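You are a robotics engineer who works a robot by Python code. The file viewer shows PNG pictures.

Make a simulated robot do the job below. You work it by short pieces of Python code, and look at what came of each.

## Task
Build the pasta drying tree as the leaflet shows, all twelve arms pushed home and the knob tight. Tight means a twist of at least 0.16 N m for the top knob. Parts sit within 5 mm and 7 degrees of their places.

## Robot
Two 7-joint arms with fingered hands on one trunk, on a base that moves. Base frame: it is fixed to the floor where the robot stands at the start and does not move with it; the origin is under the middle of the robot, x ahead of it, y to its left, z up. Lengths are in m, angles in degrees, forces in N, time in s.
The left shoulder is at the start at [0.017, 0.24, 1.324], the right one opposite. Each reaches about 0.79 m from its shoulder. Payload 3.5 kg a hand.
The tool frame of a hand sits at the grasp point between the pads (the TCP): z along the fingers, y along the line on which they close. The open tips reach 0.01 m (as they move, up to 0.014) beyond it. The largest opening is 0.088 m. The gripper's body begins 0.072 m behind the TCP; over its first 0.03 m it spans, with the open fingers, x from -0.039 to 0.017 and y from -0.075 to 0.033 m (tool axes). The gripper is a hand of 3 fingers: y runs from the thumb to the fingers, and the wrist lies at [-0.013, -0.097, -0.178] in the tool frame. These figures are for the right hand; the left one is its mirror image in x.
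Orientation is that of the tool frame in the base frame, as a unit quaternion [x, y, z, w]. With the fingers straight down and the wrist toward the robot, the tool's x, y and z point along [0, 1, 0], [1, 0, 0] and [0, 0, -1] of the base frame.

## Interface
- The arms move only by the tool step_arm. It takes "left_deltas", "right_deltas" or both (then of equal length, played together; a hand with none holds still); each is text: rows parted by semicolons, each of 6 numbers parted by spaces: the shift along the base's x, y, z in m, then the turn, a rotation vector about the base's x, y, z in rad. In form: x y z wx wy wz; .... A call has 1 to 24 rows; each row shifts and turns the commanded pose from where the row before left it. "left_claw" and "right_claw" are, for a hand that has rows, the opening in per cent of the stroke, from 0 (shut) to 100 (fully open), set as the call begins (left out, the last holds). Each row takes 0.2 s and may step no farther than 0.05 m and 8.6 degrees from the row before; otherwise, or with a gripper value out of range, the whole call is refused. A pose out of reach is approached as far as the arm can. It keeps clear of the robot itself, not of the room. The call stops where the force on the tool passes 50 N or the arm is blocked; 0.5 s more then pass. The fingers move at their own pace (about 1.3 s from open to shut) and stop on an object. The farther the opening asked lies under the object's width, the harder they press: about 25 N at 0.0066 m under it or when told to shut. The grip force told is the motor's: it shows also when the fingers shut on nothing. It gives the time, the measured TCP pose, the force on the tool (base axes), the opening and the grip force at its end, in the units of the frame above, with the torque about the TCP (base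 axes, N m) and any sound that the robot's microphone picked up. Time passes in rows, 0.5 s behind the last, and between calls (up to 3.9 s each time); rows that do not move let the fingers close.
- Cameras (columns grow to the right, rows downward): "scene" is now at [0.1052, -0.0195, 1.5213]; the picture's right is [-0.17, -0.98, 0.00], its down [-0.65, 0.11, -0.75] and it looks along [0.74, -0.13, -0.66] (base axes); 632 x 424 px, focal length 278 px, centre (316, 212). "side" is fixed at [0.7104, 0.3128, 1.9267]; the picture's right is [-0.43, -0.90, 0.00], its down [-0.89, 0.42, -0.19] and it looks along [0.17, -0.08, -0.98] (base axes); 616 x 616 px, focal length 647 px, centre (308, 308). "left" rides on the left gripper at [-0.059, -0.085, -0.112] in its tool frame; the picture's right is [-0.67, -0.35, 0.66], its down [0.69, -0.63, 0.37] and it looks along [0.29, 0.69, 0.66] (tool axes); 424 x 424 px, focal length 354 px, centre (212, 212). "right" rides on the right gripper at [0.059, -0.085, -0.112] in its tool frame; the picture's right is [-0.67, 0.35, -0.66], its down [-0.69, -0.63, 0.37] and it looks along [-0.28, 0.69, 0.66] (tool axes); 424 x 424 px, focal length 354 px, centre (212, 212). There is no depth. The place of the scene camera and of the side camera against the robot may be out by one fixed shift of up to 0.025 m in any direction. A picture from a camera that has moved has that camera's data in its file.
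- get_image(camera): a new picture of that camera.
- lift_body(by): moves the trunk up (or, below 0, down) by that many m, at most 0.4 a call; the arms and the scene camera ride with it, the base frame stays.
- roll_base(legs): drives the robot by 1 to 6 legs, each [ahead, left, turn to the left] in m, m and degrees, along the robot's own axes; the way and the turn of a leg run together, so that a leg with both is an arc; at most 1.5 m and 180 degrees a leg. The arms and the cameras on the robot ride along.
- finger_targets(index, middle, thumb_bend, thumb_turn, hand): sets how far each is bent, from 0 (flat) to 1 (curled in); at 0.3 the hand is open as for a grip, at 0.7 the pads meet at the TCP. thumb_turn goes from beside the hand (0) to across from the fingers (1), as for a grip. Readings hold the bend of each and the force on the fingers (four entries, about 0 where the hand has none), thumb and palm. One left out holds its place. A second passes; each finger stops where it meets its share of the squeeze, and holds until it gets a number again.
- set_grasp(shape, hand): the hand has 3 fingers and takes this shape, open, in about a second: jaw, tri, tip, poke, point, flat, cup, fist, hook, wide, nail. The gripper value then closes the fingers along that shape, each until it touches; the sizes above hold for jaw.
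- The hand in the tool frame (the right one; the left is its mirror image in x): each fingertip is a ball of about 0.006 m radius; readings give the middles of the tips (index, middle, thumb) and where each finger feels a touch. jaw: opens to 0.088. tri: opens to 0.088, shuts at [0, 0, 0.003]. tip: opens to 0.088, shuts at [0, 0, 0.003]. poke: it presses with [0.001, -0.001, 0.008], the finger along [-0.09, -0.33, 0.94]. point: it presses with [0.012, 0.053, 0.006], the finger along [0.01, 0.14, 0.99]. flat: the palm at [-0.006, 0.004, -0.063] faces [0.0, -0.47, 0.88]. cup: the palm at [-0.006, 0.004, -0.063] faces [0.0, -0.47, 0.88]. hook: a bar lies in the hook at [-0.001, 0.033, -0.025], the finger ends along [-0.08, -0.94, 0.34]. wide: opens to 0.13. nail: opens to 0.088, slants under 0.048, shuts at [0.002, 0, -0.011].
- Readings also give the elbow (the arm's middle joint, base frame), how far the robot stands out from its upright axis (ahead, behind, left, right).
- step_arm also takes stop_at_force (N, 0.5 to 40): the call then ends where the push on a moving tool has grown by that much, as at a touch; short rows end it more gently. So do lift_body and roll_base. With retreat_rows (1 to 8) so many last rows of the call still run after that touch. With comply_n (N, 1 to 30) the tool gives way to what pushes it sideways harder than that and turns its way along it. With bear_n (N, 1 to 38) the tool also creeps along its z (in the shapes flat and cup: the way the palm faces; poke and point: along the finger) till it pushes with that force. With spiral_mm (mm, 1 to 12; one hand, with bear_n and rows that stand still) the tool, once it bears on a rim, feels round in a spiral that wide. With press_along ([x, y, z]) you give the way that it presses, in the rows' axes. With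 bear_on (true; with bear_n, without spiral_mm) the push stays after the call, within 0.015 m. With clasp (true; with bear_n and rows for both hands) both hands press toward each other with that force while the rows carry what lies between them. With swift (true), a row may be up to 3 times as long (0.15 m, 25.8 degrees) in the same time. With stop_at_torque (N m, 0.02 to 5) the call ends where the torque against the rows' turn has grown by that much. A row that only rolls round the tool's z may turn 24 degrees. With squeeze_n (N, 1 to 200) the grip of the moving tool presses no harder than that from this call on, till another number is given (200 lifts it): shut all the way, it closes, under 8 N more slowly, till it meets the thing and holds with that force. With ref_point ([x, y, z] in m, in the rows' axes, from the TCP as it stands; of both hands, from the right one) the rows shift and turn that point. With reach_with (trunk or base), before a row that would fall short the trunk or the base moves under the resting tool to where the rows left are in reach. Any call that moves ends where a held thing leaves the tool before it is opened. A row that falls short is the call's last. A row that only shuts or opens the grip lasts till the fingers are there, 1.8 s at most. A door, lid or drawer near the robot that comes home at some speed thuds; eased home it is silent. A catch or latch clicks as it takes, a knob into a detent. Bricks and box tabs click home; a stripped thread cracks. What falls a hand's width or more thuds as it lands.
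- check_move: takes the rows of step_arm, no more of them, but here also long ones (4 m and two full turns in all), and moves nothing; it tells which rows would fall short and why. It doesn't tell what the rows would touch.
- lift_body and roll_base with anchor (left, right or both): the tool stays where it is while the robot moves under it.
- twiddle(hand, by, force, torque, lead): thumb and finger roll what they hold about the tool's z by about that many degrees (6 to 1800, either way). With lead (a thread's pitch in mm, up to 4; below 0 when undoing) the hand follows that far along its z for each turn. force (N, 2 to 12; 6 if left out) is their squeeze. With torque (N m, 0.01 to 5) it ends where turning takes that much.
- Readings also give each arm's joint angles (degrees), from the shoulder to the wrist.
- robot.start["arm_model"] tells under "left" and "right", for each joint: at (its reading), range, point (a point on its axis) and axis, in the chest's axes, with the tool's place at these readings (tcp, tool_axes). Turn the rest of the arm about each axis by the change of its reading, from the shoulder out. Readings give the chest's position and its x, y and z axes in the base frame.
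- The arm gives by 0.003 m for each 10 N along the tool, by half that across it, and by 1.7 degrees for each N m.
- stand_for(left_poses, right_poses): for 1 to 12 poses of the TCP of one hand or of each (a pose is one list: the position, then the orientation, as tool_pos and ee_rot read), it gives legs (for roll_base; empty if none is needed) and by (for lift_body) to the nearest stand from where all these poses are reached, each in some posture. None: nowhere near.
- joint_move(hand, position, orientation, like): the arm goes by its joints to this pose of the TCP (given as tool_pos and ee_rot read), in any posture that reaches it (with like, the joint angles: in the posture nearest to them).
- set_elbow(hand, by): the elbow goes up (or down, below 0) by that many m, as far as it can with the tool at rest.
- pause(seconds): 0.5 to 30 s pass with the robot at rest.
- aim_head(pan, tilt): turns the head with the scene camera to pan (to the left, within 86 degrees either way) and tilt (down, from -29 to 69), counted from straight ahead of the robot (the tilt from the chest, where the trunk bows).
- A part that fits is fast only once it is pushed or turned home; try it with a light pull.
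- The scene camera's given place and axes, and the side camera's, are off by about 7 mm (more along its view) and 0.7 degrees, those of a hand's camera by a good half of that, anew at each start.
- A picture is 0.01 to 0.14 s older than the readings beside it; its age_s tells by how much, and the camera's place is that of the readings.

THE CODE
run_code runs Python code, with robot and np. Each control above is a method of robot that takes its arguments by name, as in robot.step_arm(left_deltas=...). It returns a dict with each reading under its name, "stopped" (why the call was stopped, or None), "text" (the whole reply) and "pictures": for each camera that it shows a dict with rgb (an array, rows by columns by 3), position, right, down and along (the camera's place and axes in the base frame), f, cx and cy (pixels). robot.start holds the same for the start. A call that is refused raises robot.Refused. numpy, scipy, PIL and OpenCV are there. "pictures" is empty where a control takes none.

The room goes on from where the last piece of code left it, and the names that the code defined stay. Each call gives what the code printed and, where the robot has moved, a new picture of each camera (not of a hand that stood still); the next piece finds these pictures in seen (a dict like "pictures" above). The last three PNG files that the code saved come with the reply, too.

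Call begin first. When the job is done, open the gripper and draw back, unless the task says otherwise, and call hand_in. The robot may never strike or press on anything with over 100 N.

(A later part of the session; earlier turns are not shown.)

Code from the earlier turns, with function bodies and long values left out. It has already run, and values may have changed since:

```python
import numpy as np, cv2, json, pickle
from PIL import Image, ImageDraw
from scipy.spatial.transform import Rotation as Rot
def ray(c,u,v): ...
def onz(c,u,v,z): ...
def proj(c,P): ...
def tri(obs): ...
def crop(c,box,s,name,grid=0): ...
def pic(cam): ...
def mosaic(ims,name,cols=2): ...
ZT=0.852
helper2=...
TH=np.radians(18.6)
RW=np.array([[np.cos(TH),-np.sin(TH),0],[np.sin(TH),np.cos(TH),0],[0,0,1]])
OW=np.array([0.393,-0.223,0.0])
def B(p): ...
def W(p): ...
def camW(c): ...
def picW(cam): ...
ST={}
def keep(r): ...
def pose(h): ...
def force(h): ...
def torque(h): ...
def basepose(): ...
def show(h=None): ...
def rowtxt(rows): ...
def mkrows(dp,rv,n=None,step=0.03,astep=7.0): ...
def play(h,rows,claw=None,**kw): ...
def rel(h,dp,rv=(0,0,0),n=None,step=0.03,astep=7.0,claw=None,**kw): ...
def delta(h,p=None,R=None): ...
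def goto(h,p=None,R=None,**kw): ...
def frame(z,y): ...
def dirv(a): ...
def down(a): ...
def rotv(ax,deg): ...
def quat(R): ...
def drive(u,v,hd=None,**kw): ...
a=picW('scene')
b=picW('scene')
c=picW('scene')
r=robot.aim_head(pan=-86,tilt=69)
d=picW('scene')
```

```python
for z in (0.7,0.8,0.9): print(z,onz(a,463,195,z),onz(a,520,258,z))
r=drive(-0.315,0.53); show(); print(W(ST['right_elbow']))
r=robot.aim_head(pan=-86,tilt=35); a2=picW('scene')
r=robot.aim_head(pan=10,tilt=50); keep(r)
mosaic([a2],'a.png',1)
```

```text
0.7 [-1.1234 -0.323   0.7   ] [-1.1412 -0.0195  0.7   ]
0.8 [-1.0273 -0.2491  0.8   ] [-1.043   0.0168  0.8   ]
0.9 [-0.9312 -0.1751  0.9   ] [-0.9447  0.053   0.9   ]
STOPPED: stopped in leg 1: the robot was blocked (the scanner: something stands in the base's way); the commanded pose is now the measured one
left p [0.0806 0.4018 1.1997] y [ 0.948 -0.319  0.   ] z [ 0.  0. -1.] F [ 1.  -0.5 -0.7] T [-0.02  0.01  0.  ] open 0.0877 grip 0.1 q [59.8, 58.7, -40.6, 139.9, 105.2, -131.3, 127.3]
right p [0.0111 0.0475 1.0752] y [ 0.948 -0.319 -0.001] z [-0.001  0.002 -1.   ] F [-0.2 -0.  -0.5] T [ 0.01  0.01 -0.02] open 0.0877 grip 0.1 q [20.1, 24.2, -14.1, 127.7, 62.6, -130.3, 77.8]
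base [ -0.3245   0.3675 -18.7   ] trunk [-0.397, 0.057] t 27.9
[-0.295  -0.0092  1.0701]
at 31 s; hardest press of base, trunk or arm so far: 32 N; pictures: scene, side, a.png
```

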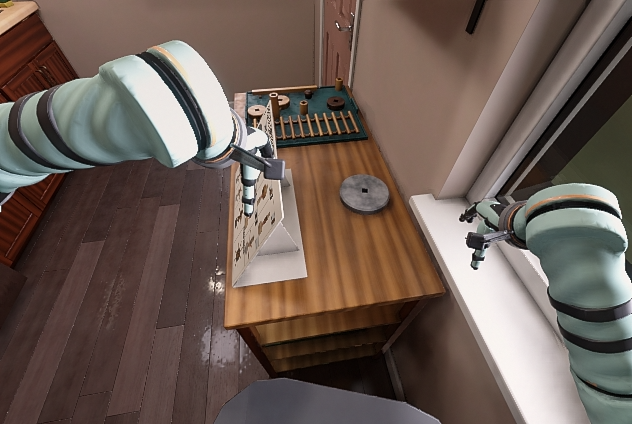

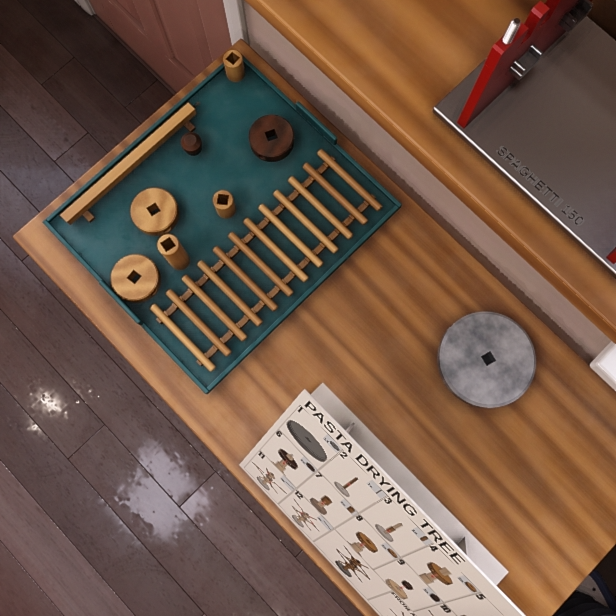

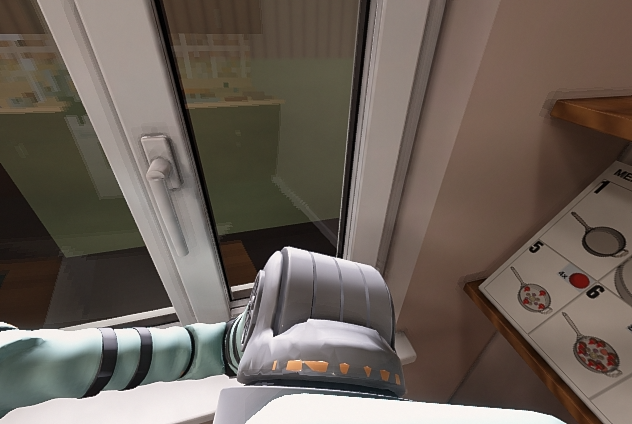

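```python
c=camW(seen['scene'])
for z in (0,0.15,0.3,0.45):
    print(z,[onz(c,*p,z)[:2] for p in [(280,379),(250,383),(222,415),(430,415),(275,372),(385,350)]])
print([onz(c,*p,ZT)[:2] for p in [(224,328),(445,292),(235,93)]])
robot.aim_head(pan=45,tilt=69); a=picW('scene')
robot.aim_head(pan=15,tilt=69); b=picW('scene')
mosaic([crop(a,(0,0,632,424),1.5,None,40),crop(b,(0,0,632,424),1.5,None,40)],'a.png',1)
```

```text
0 [array([0.0137, 0.4915]), array([0.0187, 0.6306]), array([-0.0845,  0.7521]), array([-0.2221, -0.1475]), array([0.0462, 0.513 ]), array([ 0.0596, -0.0331])]
0.15 [array([-0.0104,  0.4779]), array([-0.0059,  0.6031]), array([-0.0988,  0.7125]), array([-0.2228, -0.0974]), array([0.0188, 0.4972]), array([0.0309, 0.0056])]
0.3 [array([-0.0346,  0.4643]), array([-0.0306,  0.5756]), array([-0.1132,  0.6729]), array([-0.2234, -0.0473]), array([-0.0086,  0.4815]), array([0.0021, 0.0443])]
0.45 [array([-0.0588,  0.4507]), array([-0.0553,  0.5482]), array([-0.1276,  0.6333]), array([-0.2241,  0.0029]), array([-0.036 ,  0.4657]), array([-0.0266,  0.083 ])]
[array([-0.0044,  0.5323]), array([0.    , 0.0015]), array([1.066 , 0.5409])]
at 34 s; hardest press of base, trunk or arm so far: 32 N; pictures: scene, side, a.png
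```

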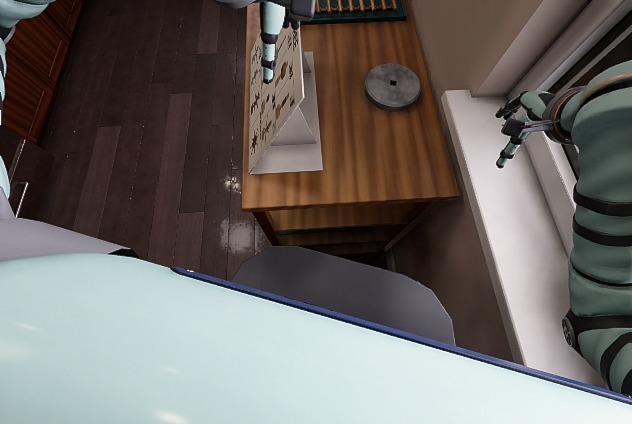

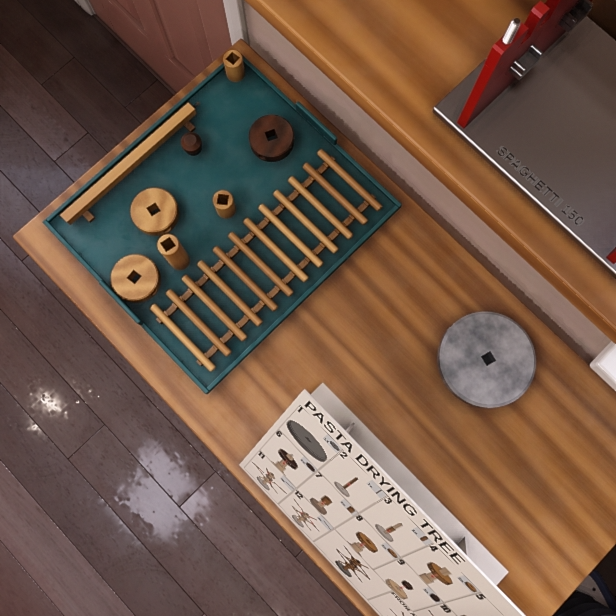

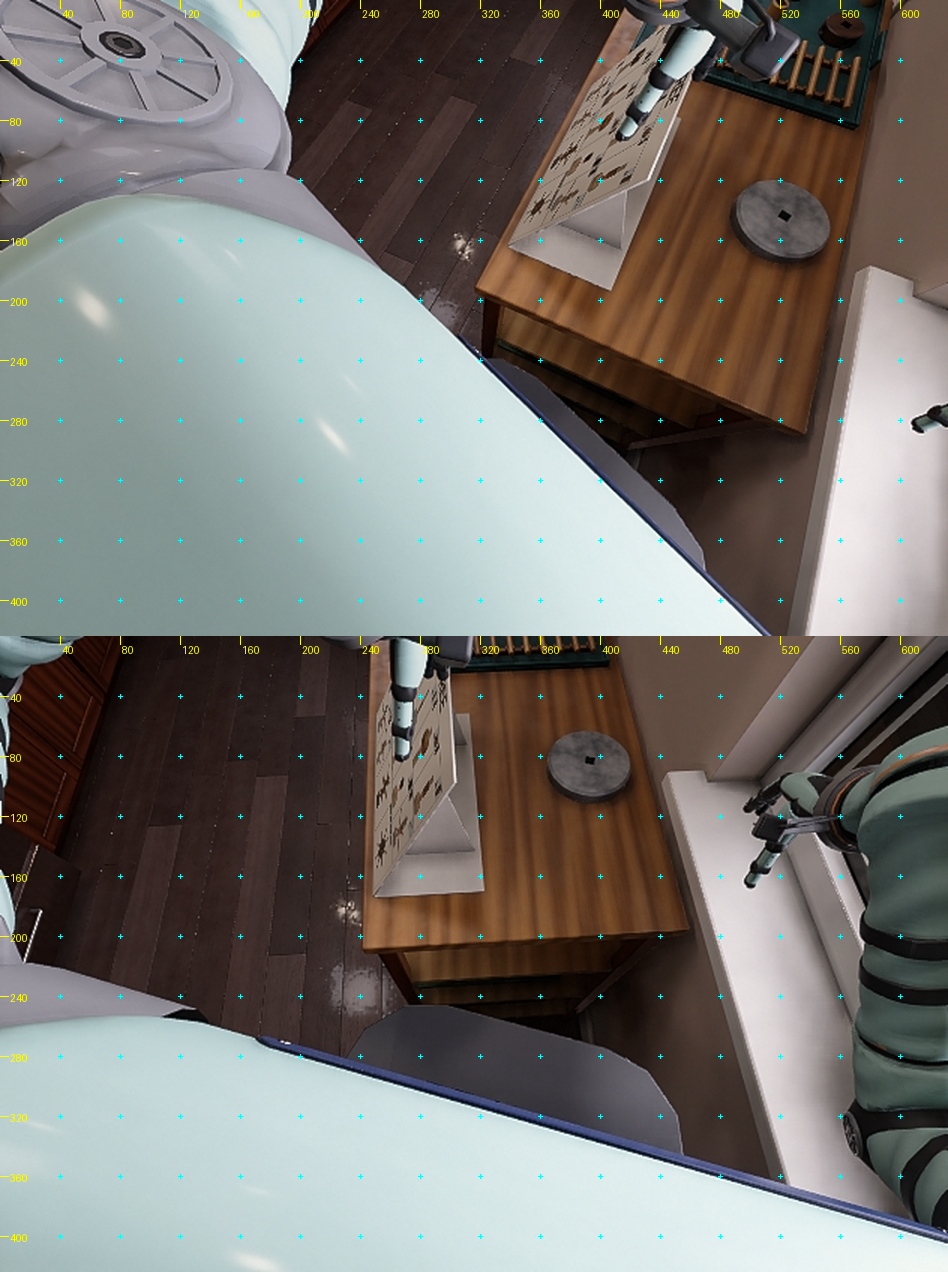

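```python
helper3 = r'''
from scipy.optimize import least_squares
AM=robot.start['arm_model']
def chest():
    return W(ST['chest position']), RW.T@np.array(ST['chest axes']).T
def fk_c(h,q):
    m=AM[h]; R=np.eye(3); t=np.zeros(3); pts=[]
    for i in range(7):
        p=np.array(m['point'][i]); a=np.array(m['axis'][i]); a=a/np.linalg.norm(a)
        pts.append(R@p+t)
        Ri=Rot.from_rotvec(a*np.radians(q[i]-m['at'][i])).as_matrix()
        t=t+R@(p-Ri@p); R=R@Ri
    return R@np.array(m['tcp'])+t, R@np.array(m['tool_axes']).T, np.array(pts)
def fk(h,q,ch=None):
    c,C=ch if ch is not None else chest(); p,R,pts=fk_c(h,q)
    return C@p+c, C@R, pts@C.T+c
def ik(h,p,R,q0=None,ch=None,w=0.0003,margin=3):
    q0=np.array(ST[h+'_joint angles'] if q0 is None else q0,float)
    rg=np.array(AM[h]['range']); lo=rg[:,0]+margin; hi=rg[:,1]-margin
    def f(q):
        pp,RR,_=fk(h,q,ch)
        return np.r_[(pp-p)*10,Rot.from_matrix(RR@R.T).as_rotvec(),w*(q-q0)]
    s=least_squares(f,np.clip(q0,lo+0.01,hi-0.01),bounds=(lo,hi),x_scale=30.0,max_nfev=60)
    e=f(s.x); return s.x, np.linalg.norm(e[:3])/10, np.degrees(np.linalg.norm(e[3:6]))
CAMT={'left':dict(p=np.array([-0.059,-0.085,-0.112]),along=np.array([0.284,0.694,0.6616])),'right':dict(p=np.array([0.059,-0.085,-0.112]),along=np.array([-0.284,0.694,0.6616]))}
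def chk(h,rows):
    r=robot.check_move(**{h+'_deltas':rowtxt(rows)}); return r['text']
def chkto(h,p=None,R=None):
    dp,rv=delta(h,p,R); return chk(h,[np.r_[dp,rv]])
'''
open('helper3.py','w').write(helper3); exec(helper3)
keep(robot.aim_head(pan=60,tilt=35))
for h in('left','right'):
    p,R,pts=fk(h,ST[h+'_joint angles']); print(p,pose(h)[0],np.degrees(Rot.from_matrix(R@pose(h)[1].T).as_rotvec())); print(pts, W(ST[h+'_elbow']))
# look down: y towards +v first, then pitch down
Rt=rotv([1,0,0],-50)@down(90)
print(Rt, Rt@CAMT['left']['along'])
for pt in ([-0.15,1.0,1.12],[-0.2,0.95,1.12],[-0.1,1.0,1.15]):
    print(ik('left',np.array(pt),Rt))
    print(chkto('left',pt,Rt))
```

```text
[0.079  0.4025 1.2006] [0.0806 0.4019 1.1996] [-0.0703  0.0104 -0.0285]
[[-0.2558  0.5291  1.3234]
 [-0.2188  0.5847  1.3326]
 [-0.1421  0.6298  1.3171]
 [ 0.0522  0.7118  1.2889]
 [ 0.0513  0.6209  1.3193]
 [-0.0088  0.4457  1.3784]
 [ 0.0226  0.435   1.3345]] [0.0539 0.712  1.2927]
[0.0096 0.0479 1.0764] [0.0112 0.0475 1.0752] [-0.1064 -0.0455 -0.0708]
[[-0.3662  0.2012  1.3236]
 [-0.3812  0.1354  1.3247]
 [-0.364   0.0923  1.2472]
 [-0.2958 -0.0082  1.0726]
 [-0.2141  0.0085  1.1199]
 [-0.0862  0.0668  1.2542]
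 [-0.0549  0.0562  1.2103]] [-0.295  -0.0092  1.0701]
[[-1.      0.      0.    ]
 [ 0.      0.6428 -0.766 ]
 [-0.     -0.766  -0.6428]] [-0.284  -0.0607 -0.9569]
(array([  73.0676,  144.    , -129.9107,   77.2376,  160.6443,  -82.2694,   56.2898]), np.float64(4.002875361643509e-05), np.float64(0.07785428822082674))
left hand would fall short: row 1 (row 1: joint 4 at its end (1 is at the shoulder); short by 0.61 m and 110.0 degrees; another posture of the arm reaches the last pose; with reach_with the robot looks for a place from which the rows are in reach)
left fingertips at the last pose, as now bent (base frame): [[-0.074, 0.707, 1.082], [-0.087, 0.702, 1.081], [-0.059, 0.646, 1.159]]
(array([  48.9277,  144.    , -124.3997,   95.0674,  161.    ,  -68.1837,   49.9461]), np.float64(0.006920147832217767), np.float64(9.248174961927509))
left hand would fall short: row 1 (row 1: joint 4, 6 at its end (1 is at the shoulder); short by 0.587 m and 110.0 degrees; another posture of the arm reaches the last pose; with reach_with the robot looks for a place from which the rows are in reach)
left fingertips at the last pose, as now bent (base frame): [[-0.105, 0.644, 1.082], [-0.119, 0.639, 1.081], [-0.09, 0.582, 1.159]]
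(array([  83.8619,  144.    , -121.543 ,   74.2025,  154.0714,  -96.3819,   72.7797]), np.float64(3.3417600066237506e-05), np.float64(0.05858500319693997))
left hand would fall short: row 1 (row 1: joint 4 at its end (1 is at the shoulder); short by 0.589 m and 109.0 degrees; another posture of the arm reaches the last pose; with reach_with the robot looks for a place from which the rows are in reach)
left fingertips at the last pose, as now bent (base frame): [[-0.026, 0.723, 1.112], [-0.04, 0.718, 1.111], [-0.011, 0.662, 1.189]]
at 36 s; hardest press of base, trunk or arm so far: 32 N; pictures: scene, side
```

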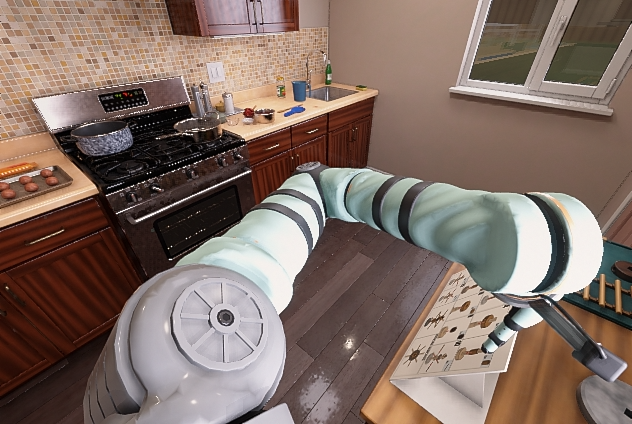

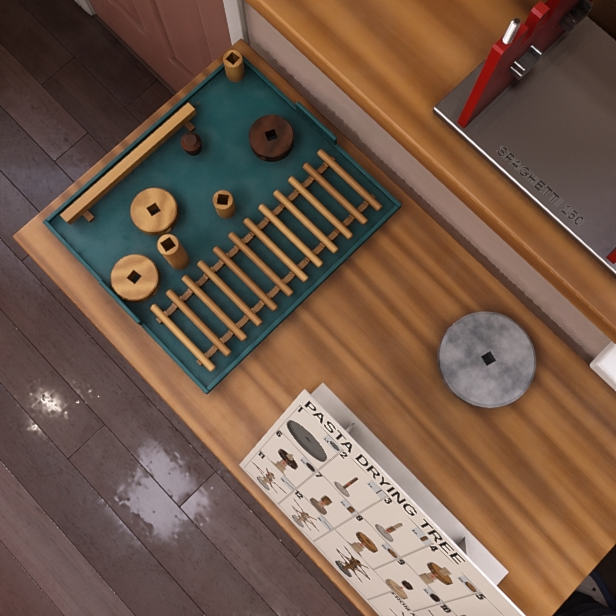

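```python
def camframe(h):
    # camera axes in tool frame from start data
    c=robot.start['pictures'][h]; Rt=Rot.from_quat(robot.start[h+'_ee_rot']).as_matrix()
    Rc=np.stack([c['right'],c['down'],c['along']],1); U,_,Vt=np.linalg.svd(Rt.T@Rc)
    return Rt.T@(c['position']-np.array(robot.start[h+'_tool_pos'])),U@Vt
CF={h:camframe(h) for h in('left','right')}; print(CF)
def look_pose(h,cp,target,roll):
    a=np.asarray(target,float)-cp; a/=np.linalg.norm(a)
    x=np.cross(a,[0,0,1.0]) if abs(a[2])<0.999 else np.array([1.,0,0]); x/=np.linalg.norm(x); y=np.cross(a,x)
    Rc=np.stack([x,y,a],1)@rotv([0,0,1],roll); Rt=Rc@CF[h][1].T
    return np.asarray(cp)-Rt@CF[h][0],Rt
def pathrows(h,wps,**kw):
    p0,R0=pose(h); rows=[]
    for p,R in wps:
        p=p0 if p is None else np.asarray(p,float); R=R0 if R is None else R
        rows+=mkrows(p-p0,Rot.from_matrix(R@R0.T).as_rotvec(),**kw); p0,R0=p,R
    return rows
def chkpath(h,wps): return chk(h,pathrows(h,wps,n=1))
for roll in range(-180,180,30):
    p,R=look_pose('left',np.array([0.05,1.0,1.25]),[-0.45,0.75,0.2],roll)
    q,e,ea=ik('left',p,R,[60,70,-40,70,100,-100,90])
    print(roll,p,R[:,1].round(2),R[:,2].round(2),q.round(0),round(e,3),round(ea,1))
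```

```text
{'left': (array([-0.0589, -0.0865, -0.1104]), array([[-0.6698,  0.686 ,  0.2842],
       [-0.35  , -0.6293,  0.6939],
       [ 0.6548,  0.3653,  0.6616]])), 'right': (array([ 0.0589, -0.0852, -0.112 ]), array([[-0.6696, -0.6851, -0.2868],
       [ 0.3476, -0.6304,  0.6941],
       [-0.6563,  0.3651,  0.6603]]))}
-180 [-0.0326  0.9558  1.1301] [ 0.05  0.42 -0.91] [-0.27 -0.87 -0.41] [ 128.  135. -144.   56.  159. -130.   86.] 0.0 0.2
-150 [-0.0369  0.9688  1.1291] [ 0.28  0.13 -0.95] [-0.61 -0.74 -0.28] [ 113.  128. -144.   60.  161. -117.   48.] 0.01 12.0
-120 [-0.0347  0.9817  1.125 ] [ 0.36 -0.23 -0.9 ] [-0.87 -0.44 -0.23] [ -19.   86.   12.   44.  161. -154.   45.] 0.005 12.0
-90 [-0.0268  0.991   1.119 ] [ 0.27 -0.57 -0.78] [-0.96 -0.07 -0.28] [  -3.   88.  -11.   42.  161. -155.   15.] 0.006 11.6
-60 [-0.0151  0.9944  1.1126] [ 0.02 -0.79 -0.61] [-0.87  0.29 -0.4 ] [   5.   91.  -28.   47.  161. -151.  -15.] 0.003 7.4
-30 [-0.0029  0.9908  1.1077] [-0.31 -0.84 -0.44] [-0.62  0.53 -0.58] [   9.   95.  -37.   56.  161. -146.  -43.] 0.0 0.4
0 [0.0067 0.9812 1.1054] [-0.63 -0.71 -0.32] [-0.28  0.59 -0.76] [  24.  108.  -65.   75.  151. -116.  -85.] 0.0 0.1
30 [0.0109 0.9682 1.1065] [-0.87 -0.42 -0.27] [ 0.06  0.46 -0.89] [  47.  118.  -88.   90.  140. -100. -117.] 0.0 0.1
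60 [0.0088 0.9554 1.1105] [-0.94 -0.06 -0.32] [ 0.31  0.17 -0.94] [-18. 139. -55. 101. 161. -50. 169.] 0.003 8.0
90 [0.0008 0.946  1.1166] [-0.85  0.28 -0.45] [ 0.4  -0.21 -0.89] [ 35. 132. -87.  99. 146. -70. 160.] 0.0 0.0
120 [-0.0108  0.9427  1.1229] [-0.6   0.5  -0.62] [ 0.31 -0.56 -0.76] [  46.  133. -100.   92.  157.  -74.  121.] 0.0 0.0
150 [-0.0231  0.9463  1.1279] [-0.28  0.55 -0.79] [ 0.07 -0.81 -0.59] [  78.  131. -121.   78.  161.  -94.   95.] 0.0 0.1
at 36 s; hardest press of base, trunk or arm so far: 32 N; pictures: none, as the robot has not moved
```

```python
p,R=look_pose('left',np.array([0.05,1.0,1.28]),[-0.45,0.75,0.2],0)
wps=[([0.2,0.5,1.21],down(-25)),([0.22,0.72,1.2],down(-50)),([0.15,0.92,1.17],rotv([1,0,0],20)@down(-90)),(p,R)]
t=chkpath('left',wps); print(t)
if 'short' not in t:
    play('left',pathrows('left',wps)); show()
```

```text
every row is in reach
left fingertips at the last pose, as now bent (base frame): [[0.064, 0.669, 1.121], [0.074, 0.667, 1.112], [0.105, 0.754, 1.152]]
left p [0.0068 0.9823 1.1365] y [-0.633 -0.702 -0.327] z [-0.268  0.595 -0.758] F [-0.7  0.9 -0.3] T [-0.    0.05  0.  ] open 0.0877 grip 0.1 q [-35.1, 99.2, 13.5, 73.6, 153.7, -140.6, -66.6]
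right p [0.0115 0.0471 1.0759] y [ 0.948 -0.319 -0.001] z [-0.001  0.002 -1.   ] F [ 0.3  0.5 -0.3] T [ 0.   -0.02  0.01] open 0.0877 grip 0.1 q [20.3, 24.1, -13.9, 127.6, 63.0, -130.7, 77.9]
base [ -0.3245   0.3675 -18.7   ] trunk [-0.397, 0.057] t 43.0
at 43 s; hardest press of base, trunk or arm so far: 32 N; pictures: scene, left, side
```

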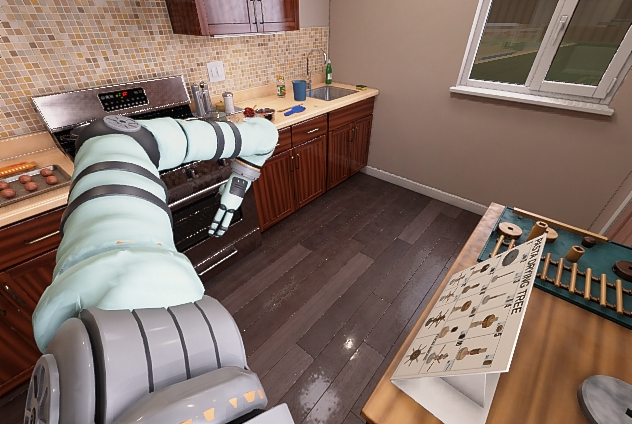

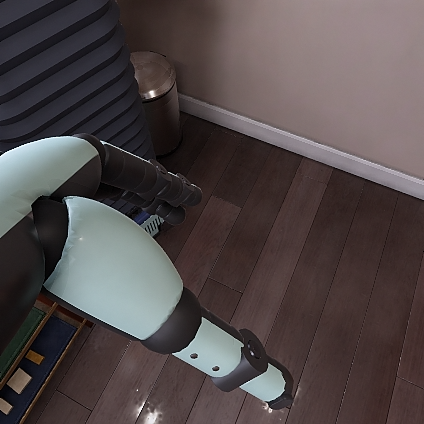

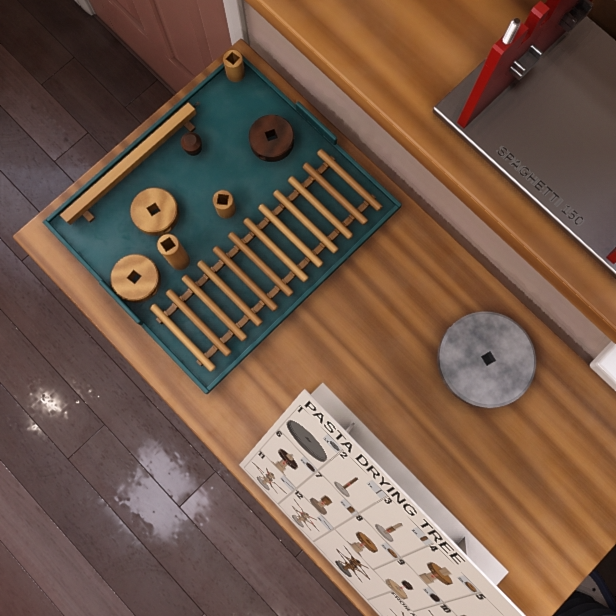

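```python
a=camW(seen['left'])
for p in [(180,140),(170,152),(157,157),(179,110),(424,195)]: print(p,onz(a,*p,0))
for z in (0.3,0.4,0.5,0.6): print(z,onz(a,148,73,z),onz(a,175,75,z),onz(a,150,100,z))
p,R=look_pose('left',np.array([-0.25,1.12,1.25]),[-0.62,0.6,0.2],0)
t=chkto('left',p,R); print(t)
if 'short' not in t: goto('left',p,R); show('left')
b=picW('left')
mosaic([crop(a,(80,20,260,260),3,None,20),crop(b,(0,0,424,424),1.7,None,20)],'a.png')
```

```text
(180, 140) [-0.8104  0.4083  0.    ]
(170, 152) [-0.7314  0.4007  0.    ]
(157, 157) [-0.682   0.3625  0.    ]
(179, 110) [-0.9671  0.3169  0.    ]
(424, 195) [-1.0077  1.4606  0.    ]
0.3 [-0.8436  0.2753  0.3   ] [-0.8807  0.3756  0.3   ] [-0.7244  0.356   0.3   ]
0.4 [-0.7525  0.3492  0.4   ] [-0.7858  0.4393  0.4   ] [-0.6454  0.4217  0.4   ]
0.5 [-0.6614  0.4232  0.5   ] [-0.6909  0.503   0.5   ] [-0.5665  0.4874  0.5   ]
0.6 [-0.5703  0.4971  0.6   ] [-0.596   0.5667  0.6   ] [-0.4875  0.5531  0.6   ]
every row is in reach
left fingertips at the last pose, as now bent (base frame): [[-0.22, 0.659, 1.096], [-0.21, 0.662, 1.087], [-0.224, 0.755, 1.12]]
left p [-0.2827  1.0778  1.1071] y [-0.229 -0.936 -0.266] z [-0.555  0.35  -0.754] F [0.  0.  0.4] T [-0.   -0.03 -0.05] open 0.0877 grip 0.0 q [-67.1, 64.2, 49.8, 65.9, 148.2, -157.2, -64.2]
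at 46 s; hardest press of base, trunk or arm so far: 32 N; pictures: scene, left, side, a.png
```

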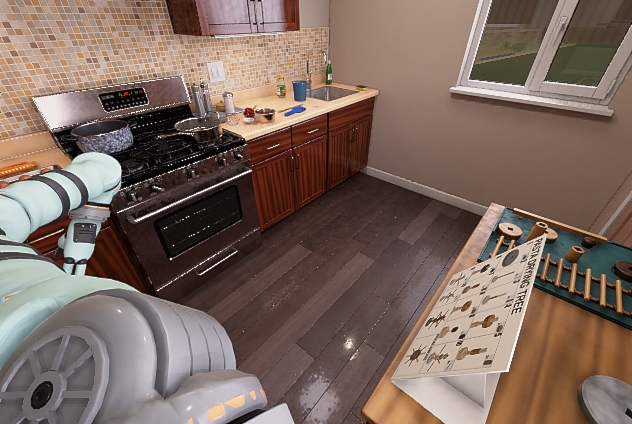

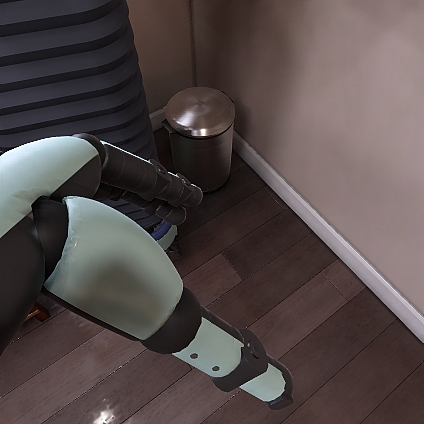

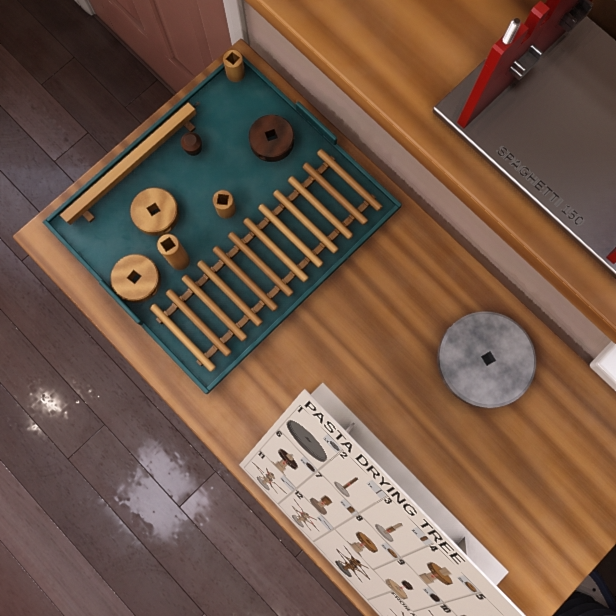

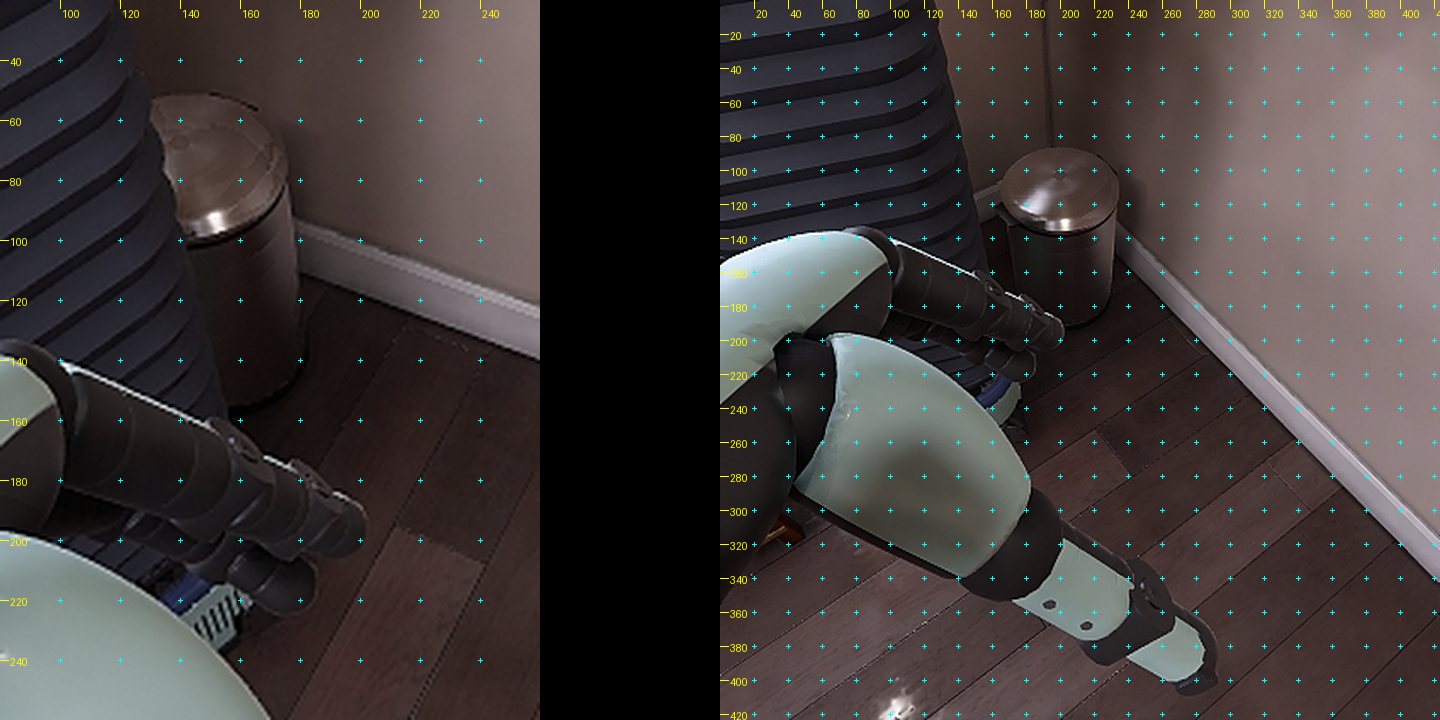

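```python
wps=[([0.0,1.0,1.15],rotv([1,0,0],30)@down(-110)),([0.12,0.88,1.17],down(-70)),([0.14,0.78,1.16],down(-20))]
t=chkpath('left',wps); print(t)
if 'short' not in t:
    play('left',pathrows('left',wps))
    keep(robot.aim_head(pan=0,tilt=55))
    r=keep(robot.roll_base(legs=[[0.015,0.0,0],[0,0,18.7]])); show()
    if not r['stopped']:
        r=drive(-0.31,0.45); show(); print(W(ST['right_elbow']))
```

```text
every row is in reach
left fingertips at the last pose, as now bent (base frame): [[0.326, 0.554, 1.158], [0.327, 0.568, 1.157], [0.227, 0.561, 1.159]]
left p [-0.0033  0.9041  1.161 ] y [ 1.    -0.024 -0.001] z [-0.001 -0.006 -1.   ] F [ 0.4 -0.4  0. ] T [ 0.02 -0.02 -0.02] open 0.0877 grip 0.1 q [-41.6, 77.5, 46.2, 111.7, 107.0, -71.5, 20.2]
right p [0.1097 0.1692 1.0758] y [ 1.     0.002 -0.003] z [-0.003 -0.002 -1.   ] F [-0.3 -0.9  0.2] T [-0.04 -0.04 -0.02] open 0.0877 grip 0.3 q [20.1, 24.2, -14.2, 127.5, 62.5, -130.0, 77.6]
base [-0.3049  0.365   0.4   ] trunk [-0.398, 0.057] t 56.5
left p [-0.0072  0.9916  1.1595] y [ 1.    -0.024 -0.004] z [-0.005 -0.011 -1.   ] F [-0.5  0.5  0.6] T [-0.04  0.01 -0.05] open 0.0877 grip 0.1 q [-41.6, 77.5, 46.3, 111.7, 107.1, -71.5, 20.3]
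right p [0.1066 0.2583 1.076 ] y [ 1.     0.002 -0.001] z [-0.001 -0.006 -1.   ] F [ 0.3 -0.5 -0.2] T [ 0.01 -0.01 -0.01] open 0.0877 grip 0.0 q [20.1, 24.2, -14.1, 127.5, 62.5, -130.0, 77.6]
base [-0.3181  0.4503  0.1   ] trunk [-0.398, 0.057] t 58.2
[-0.1664  0.1027  1.0719]
at 58 s; hardest press of base, trunk or arm so far: 32 N; pictures: scene, right, left, side
```

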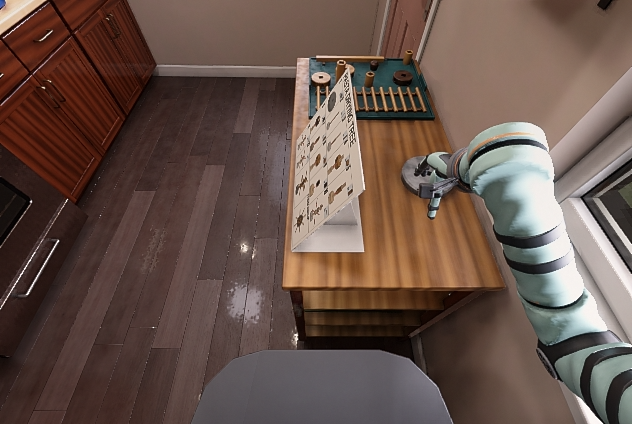

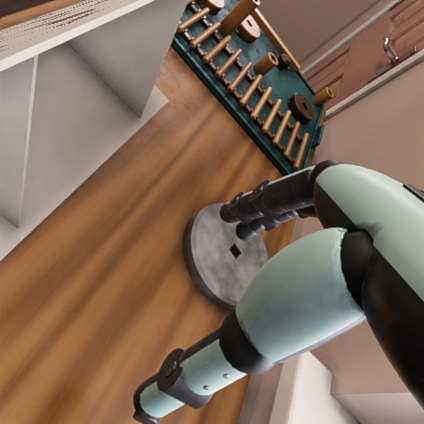

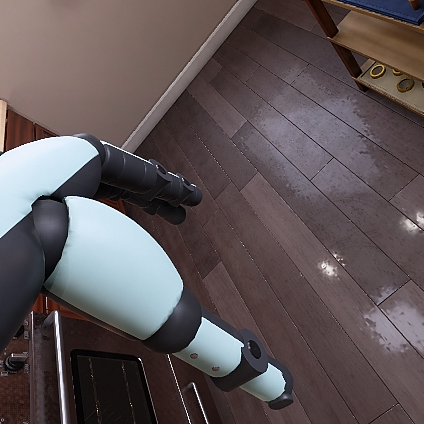

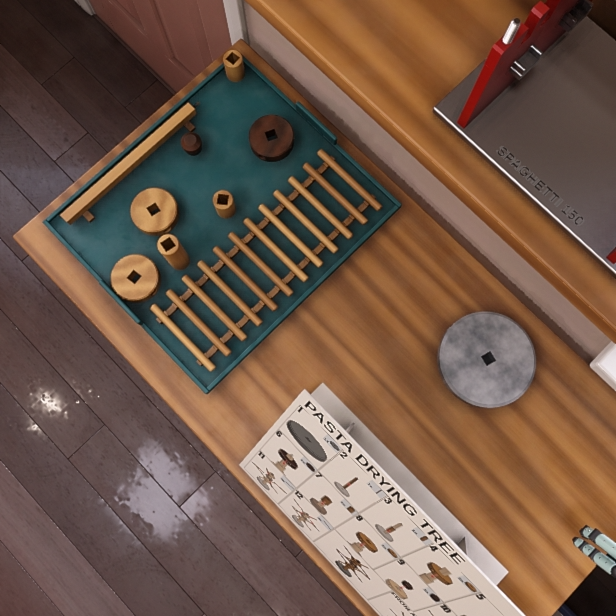

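```python
p,R=pose('right'); wr=R@np.array([-0.013,-0.097,-0.178])
r=rel('right',[0,0,0],[0,-np.radians(40),0],n=8,ref_point=wr); show('right'); print(W(ST['right_elbow']))
r=keep(robot.lift_body(by=0.03)); show()
if pose('right')[0][2]>1.19:
    r=drive(-0.32,1.15); show()
```

```text
right p [0.1975 0.2532 1.1818] y [0.765 0.007 0.644] z [ 0.644 -0.005 -0.765] F [-0.1 -0.5  0. ] T [0.04 0.03 0.  ] open 0.0877 grip 0.0 q [22.6, 32.3, -19.2, 127.9, 19.2, -83.1, 64.9]
[-0.1607  0.0677  1.098 ]
left p [-0.0085  0.9872  1.1904] y [ 1.    -0.024 -0.002] z [-0.003 -0.007 -1.   ] F [ 0.1 -0.4  0.1] T [ 0.02 -0.02 -0.02] open 0.0877 grip 0.2 q [-40.9, 77.6, 45.3, 111.4, 106.8, -71.8, 20.4]
right p [0.1964 0.2533 1.2093] y [0.767 0.005 0.642] z [ 0.642 -0.003 -0.767] F [1.  1.3 1. ] T [ 0.03 -0.01  0.  ] open 0.0877 grip 0.0 q [17.6, 9.9, -6.1, 127.0, 16.9, -79.7, 38.2]
base [-0.3181  0.4499  0.1   ] trunk [-0.428, 0.027] t 62.0
left p [-0.0095  1.6904  1.1925] y [ 1.    -0.024 -0.005] z [-0.005 -0.003 -1.   ] F [-0.3  0.4 -0.6] T [-0.03  0.02 -0.02] open 0.0877 grip 0.2 q [-40.9, 77.7, 45.5, 111.5, 106.9, -71.9, 20.5]
right p [0.195  0.9563 1.211 ] y [0.765 0.002 0.644] z [ 0.644 -0.004 -0.765] F [ 0.2  0.2 -0.3] T [-0.02 -0.02  0.02] open 0.0877 grip 0.1 q [17.6, 10.1, -6.0, 127.1, 17.1, -79.8, 38.4]
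base [-0.318   1.1544  0.    ] trunk [-0.427, 0.027] t 66.2
at 66 s; hardest press of base, trunk or arm so far: 32 N; pictures: scene, right, left, side
```

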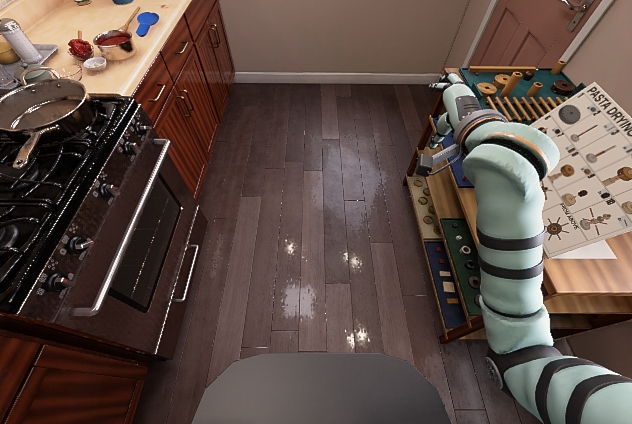

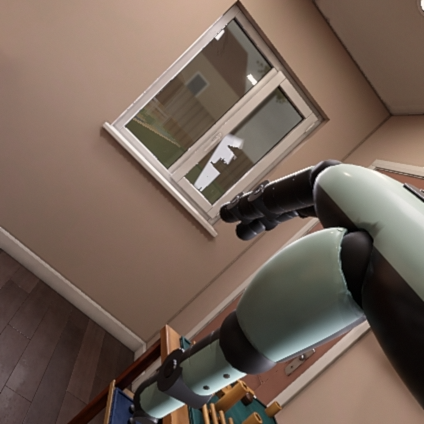

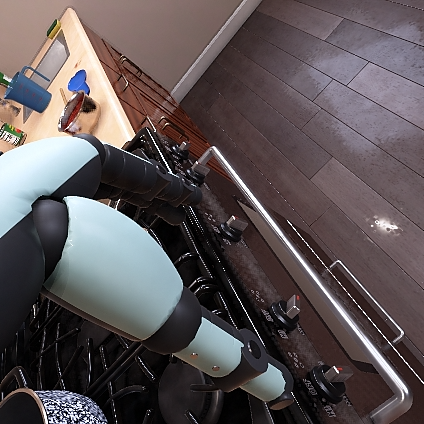

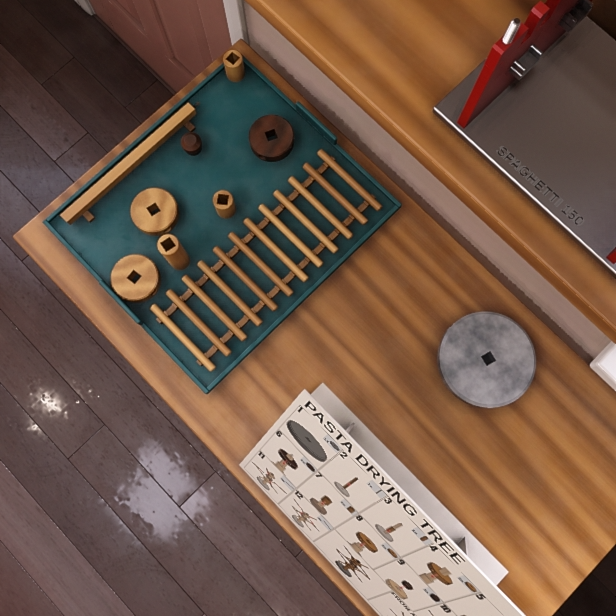

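```python
def jmove(h,p,R,like=None):
    a=dict(hand=h,position=list(map(float,B(p))),orientation=quat(R))
    if like is not None: a['like']=list(map(float,like))
    return keep(robot.joint_move(**a))
QH=[17.6,10,-6,127,17,-80,38]
p,R,_=fk('left',QH); print(p,R)
r=jmove('left',p,R,QH); show()
r=drive(0.35,1.2,-90); show()
keep(robot.aim_head(pan=0,tilt=35))
```

```text
[0.1911 1.3575 1.2115] [[-0.0077  0.7682  0.6401]
 [ 0.9999 -0.0013  0.0136]
 [ 0.0112  0.6401 -0.7682]]
left p [0.1906 1.3572 1.211 ] y [ 0.772 -0.002  0.635] z [ 0.635  0.014 -0.772] F [-0.5 -0.  -0.1] T [0. 0. 0.] open 0.0877 grip 0.0 q [38.1, 57.8, -43.0, 129.1, 23.3, -85.8, 97.7]
right p [0.1962 0.9581 1.2099] y [0.767 0.005 0.642] z [ 0.642 -0.003 -0.767] F [ 0.6 -0.4 -0.9] T [-0.01  0.03  0.  ] open 0.0877 grip 0.0 q [17.6, 9.9, -6.2, 127.2, 16.9, -79.9, 38.4]
base [-0.318   1.1543  0.    ] trunk [-0.427, 0.027] t 69.3
left p [0.5623 0.6934 1.2114] y [ 0.006 -0.77   0.638] z [ 0.02  -0.638 -0.77 ] F [-0.7 -0.6  0. ] T [-0.   -0.01  0.01] open 0.0877 grip 0.1 q [38.0, 57.8, -43.0, 129.1, 23.1, -85.8, 97.7]
right p [0.1623 0.6862 1.2103] y [ 0.011 -0.767  0.642] z [ 0.006 -0.642 -0.767] F [ 0.4 -0.3 -0.1] T [-0.02  0.02  0.03] open 0.0877 grip 0.0 q [17.6, 9.9, -6.1, 127.3, 16.9, -79.9, 38.4]
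base [  0.3525   1.1995 -89.3   ] trunk [-0.427, 0.027] t 76.8
at 78 s; hardest press of base, trunk or arm so far: 32 N; pictures: scene, right, left, side
```

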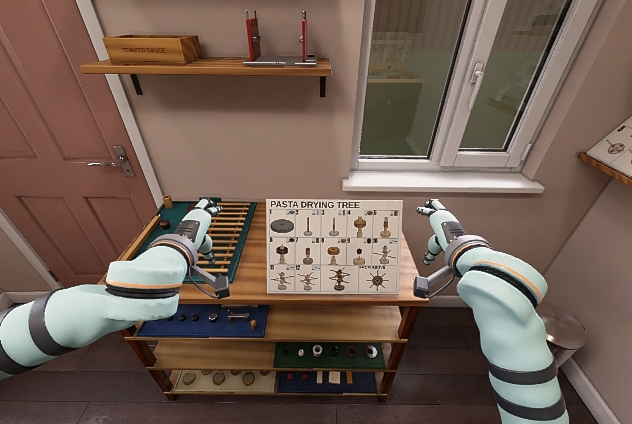

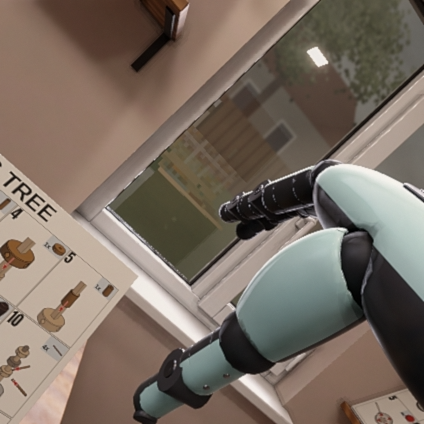

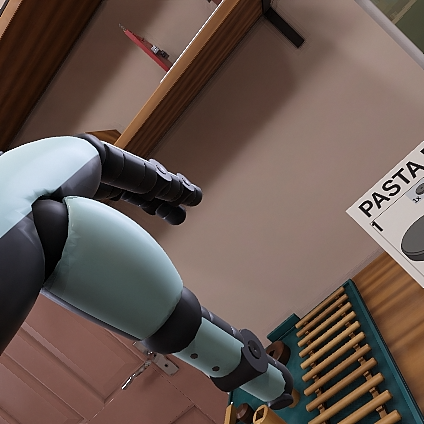

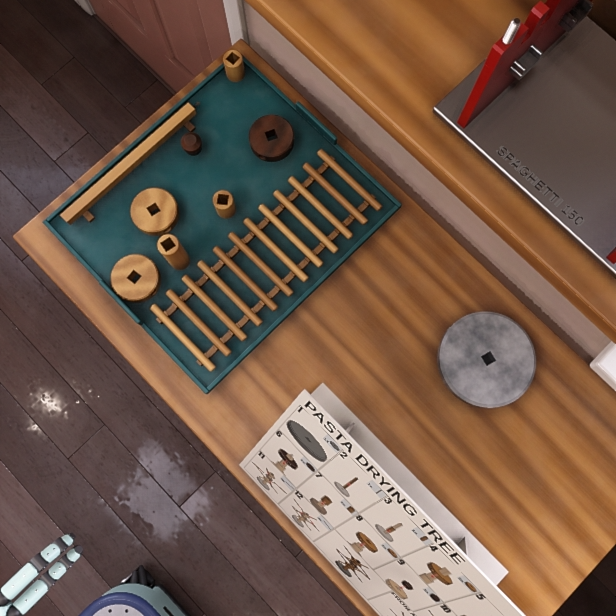

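```python
LN=np.array([0,0.847,0.531]); LC=np.array([0.304,0.447,0.975]); LR=np.array([-1.,0,0]); LD=np.array([0,0.531,-0.847])
def best_look(h,cp,target,rolls=range(-180,180,15)):
    p0,R0=pose(h); best=None
    for roll in rolls:
        p,R=look_pose(h,np.asarray(cp,float),target,roll); d=Rot.from_matrix(R@R0.T).magnitude()
        if best is None or d<best[0]: best=(d,roll,p,R)
    return best
keep(robot.set_grasp(shape='fist',hand='left'))
keep(robot.lift_body(by=-0.05))
tg=LC+LR*(-0.11)+LD*0.0
d,roll,p,R=best_look('left',tg+LN*0.30,tg); print(np.degrees(d),roll,p,R)
t=chkto('left',p,R); print(t)
if 'short' not in t: goto('left',p,R); show()
```

```text
33.020763266483115 45 [0.4308 0.585  1.0374] [[ 0.9587 -0.1975 -0.2047]
 [-0.2347 -0.9557 -0.1774]
 [-0.1606  0.2181 -0.9626]]
every row is in reach
left fingertips at the last pose, as now bent (base frame): [[0.616, 0.484, 1.083], [0.628, 0.486, 1.081], [0.602, 0.456, 1.059]]
left p [0.4303 0.5842 1.0371] y [-0.195 -0.956  0.218] z [-0.202 -0.178 -0.963] F [-0.1  0.1  1.6] T [-0.02  0.02 -0.01] open 0.0001 grip 0.0 q [44.1, 15.3, -22.9, 78.9, 42.4, -71.7, 44.0]
right p [0.1628 0.6856 1.1595] y [ 0.012 -0.768  0.64 ] z [ 0.004 -0.64  -0.768] F [ 0.  -0.2  0.1] T [-0.03  0.02 -0.03] open 0.0877 grip 0.0 q [17.3, -1.9, 0.2, 128.5, 16.3, -79.1, 24.7]
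base [  0.3525   1.1995 -89.3   ] trunk [-0.377, 0.077] t 83.0
at 83 s; hardest press of base, trunk or arm so far: 32 N; pictures: scene, right, left, side
```

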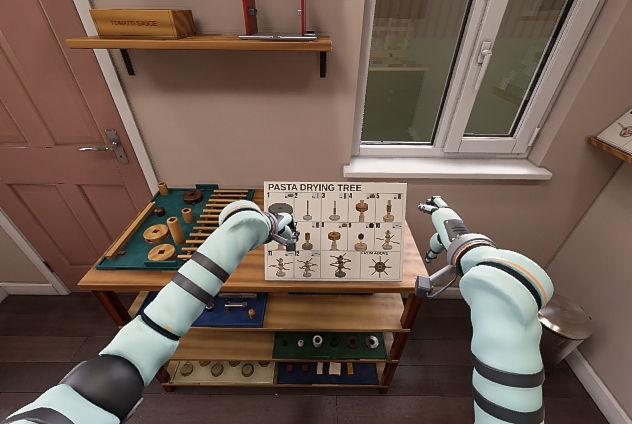

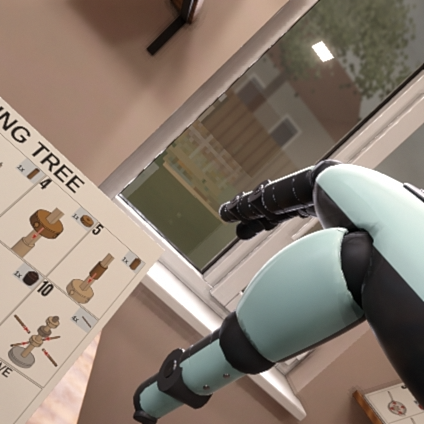

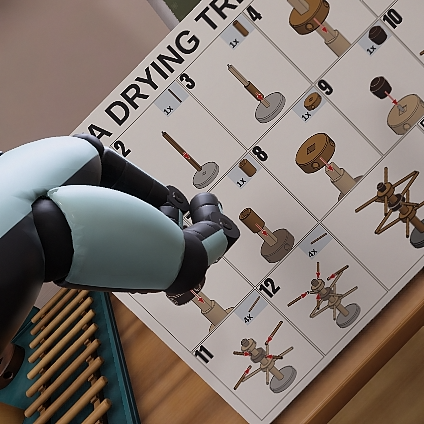

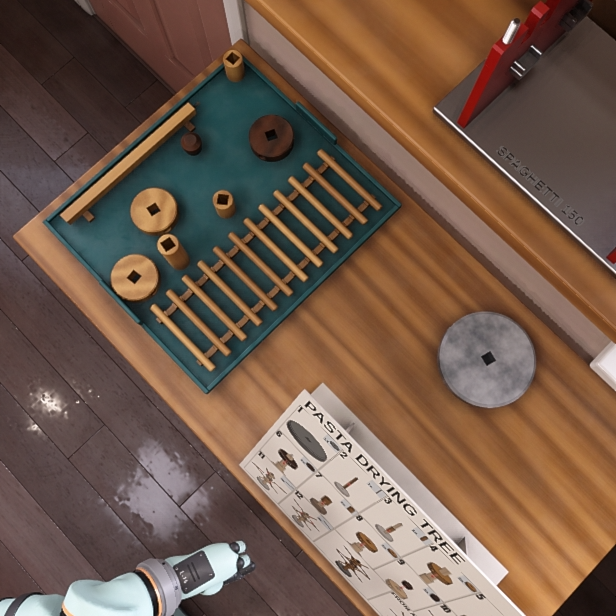

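```python
Rl=pose('left')[1]
a0=camW(seen['left'])
r=drive(0.27,1.12)
scan=[]
for dy,dxs in [(0.03,[-0.19,-0.11,-0.03,0.05,0.13]),(0.11,[0.11,0.03,-0.05,-0.13,-0.21]),(-0.05,[-0.19,-0.11,-0.03,0.05,0.13])]:
    for dx in dxs:
        tg=LC+LR*dx+LD*(dy+0.02)
        p=tg+LN*0.205-Rl@CF['left'][0]
        if dy==0.11: p=tg+LN*0.215-Rl@CF['left'][0]-LD*0.01
        t=chkto('left',p,Rl)
        if 'short' in t: print(dx,dy,t); continue
        r=goto('left',p,Rl)
        if r['stopped']: break
        scan.append(picW('left'))
goto('left',pose('left')[0]+LN*0.1)
show()
def rectify(c,C,ex,ey,w,h,res,mask=None):
    xs=(np.arange(int(w/res))+0.5)*res-w/2; ys=(np.arange(int(h/res))+0.5)*res-h/2
    P=C+xs[None,:,None]*ex+ys[:,None,None]*ey
    uv=proj(c,P).astype(np.float32)-0.5
    im=cv2.remap(c['rgb'],uv[...,0],uv[...,1],cv2.INTER_CUBIC)
    return im,uv
acc=None
for c in scan:
    im,uv=rectify(c,LC,LR,LD,0.46,0.32,0.00028)
    U,V=uv[...,0],uv[...,1]
    ok=(U>1)&(U<422)&(V>1)&(V<422)&~((U<245)&(V>130+np.clip(U-100,0,200)*0.42)&(V<312))&~((U<60)&(V>130))
    sc_=np.where(ok,1000-np.hypot(U-320,V-170),-1)
    if acc is None: acc=im.copy(); bs=sc_
    else:
        m=sc_>bs; acc[m]=im[m]; bs=np.maximum(bs,sc_)
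Image.fromarray(acc).save('leaf.png')
```

```text
left p [0.1896 0.5744 1.0679] y [-0.194 -0.955  0.226] z [-0.206 -0.185 -0.961] F [-0.  -0.3 -0.5] T [-0.02 -0.    0.  ] open 0.0001 grip 0.2 q [57.5, 11.4, -49.6, 84.0, 40.0, -82.1, 82.2]
right p [0.078  0.6059 1.1607] y [ 0.012 -0.766  0.643] z [ 0.008 -0.642 -0.766] F [-1.3  0.  -0.9] T [-0.01  0.   -0.01] open 0.0877 grip 0.0 q [17.2, -1.8, 0.2, 128.4, 16.3, -79.0, 24.7]
base [  0.2702   1.1192 -89.2   ] trunk [-0.378, 0.077] t 106.1
at 106 s; hardest press of base, trunk or arm so far: 32 N; pictures: scene, right, left, side, leaf.png
```

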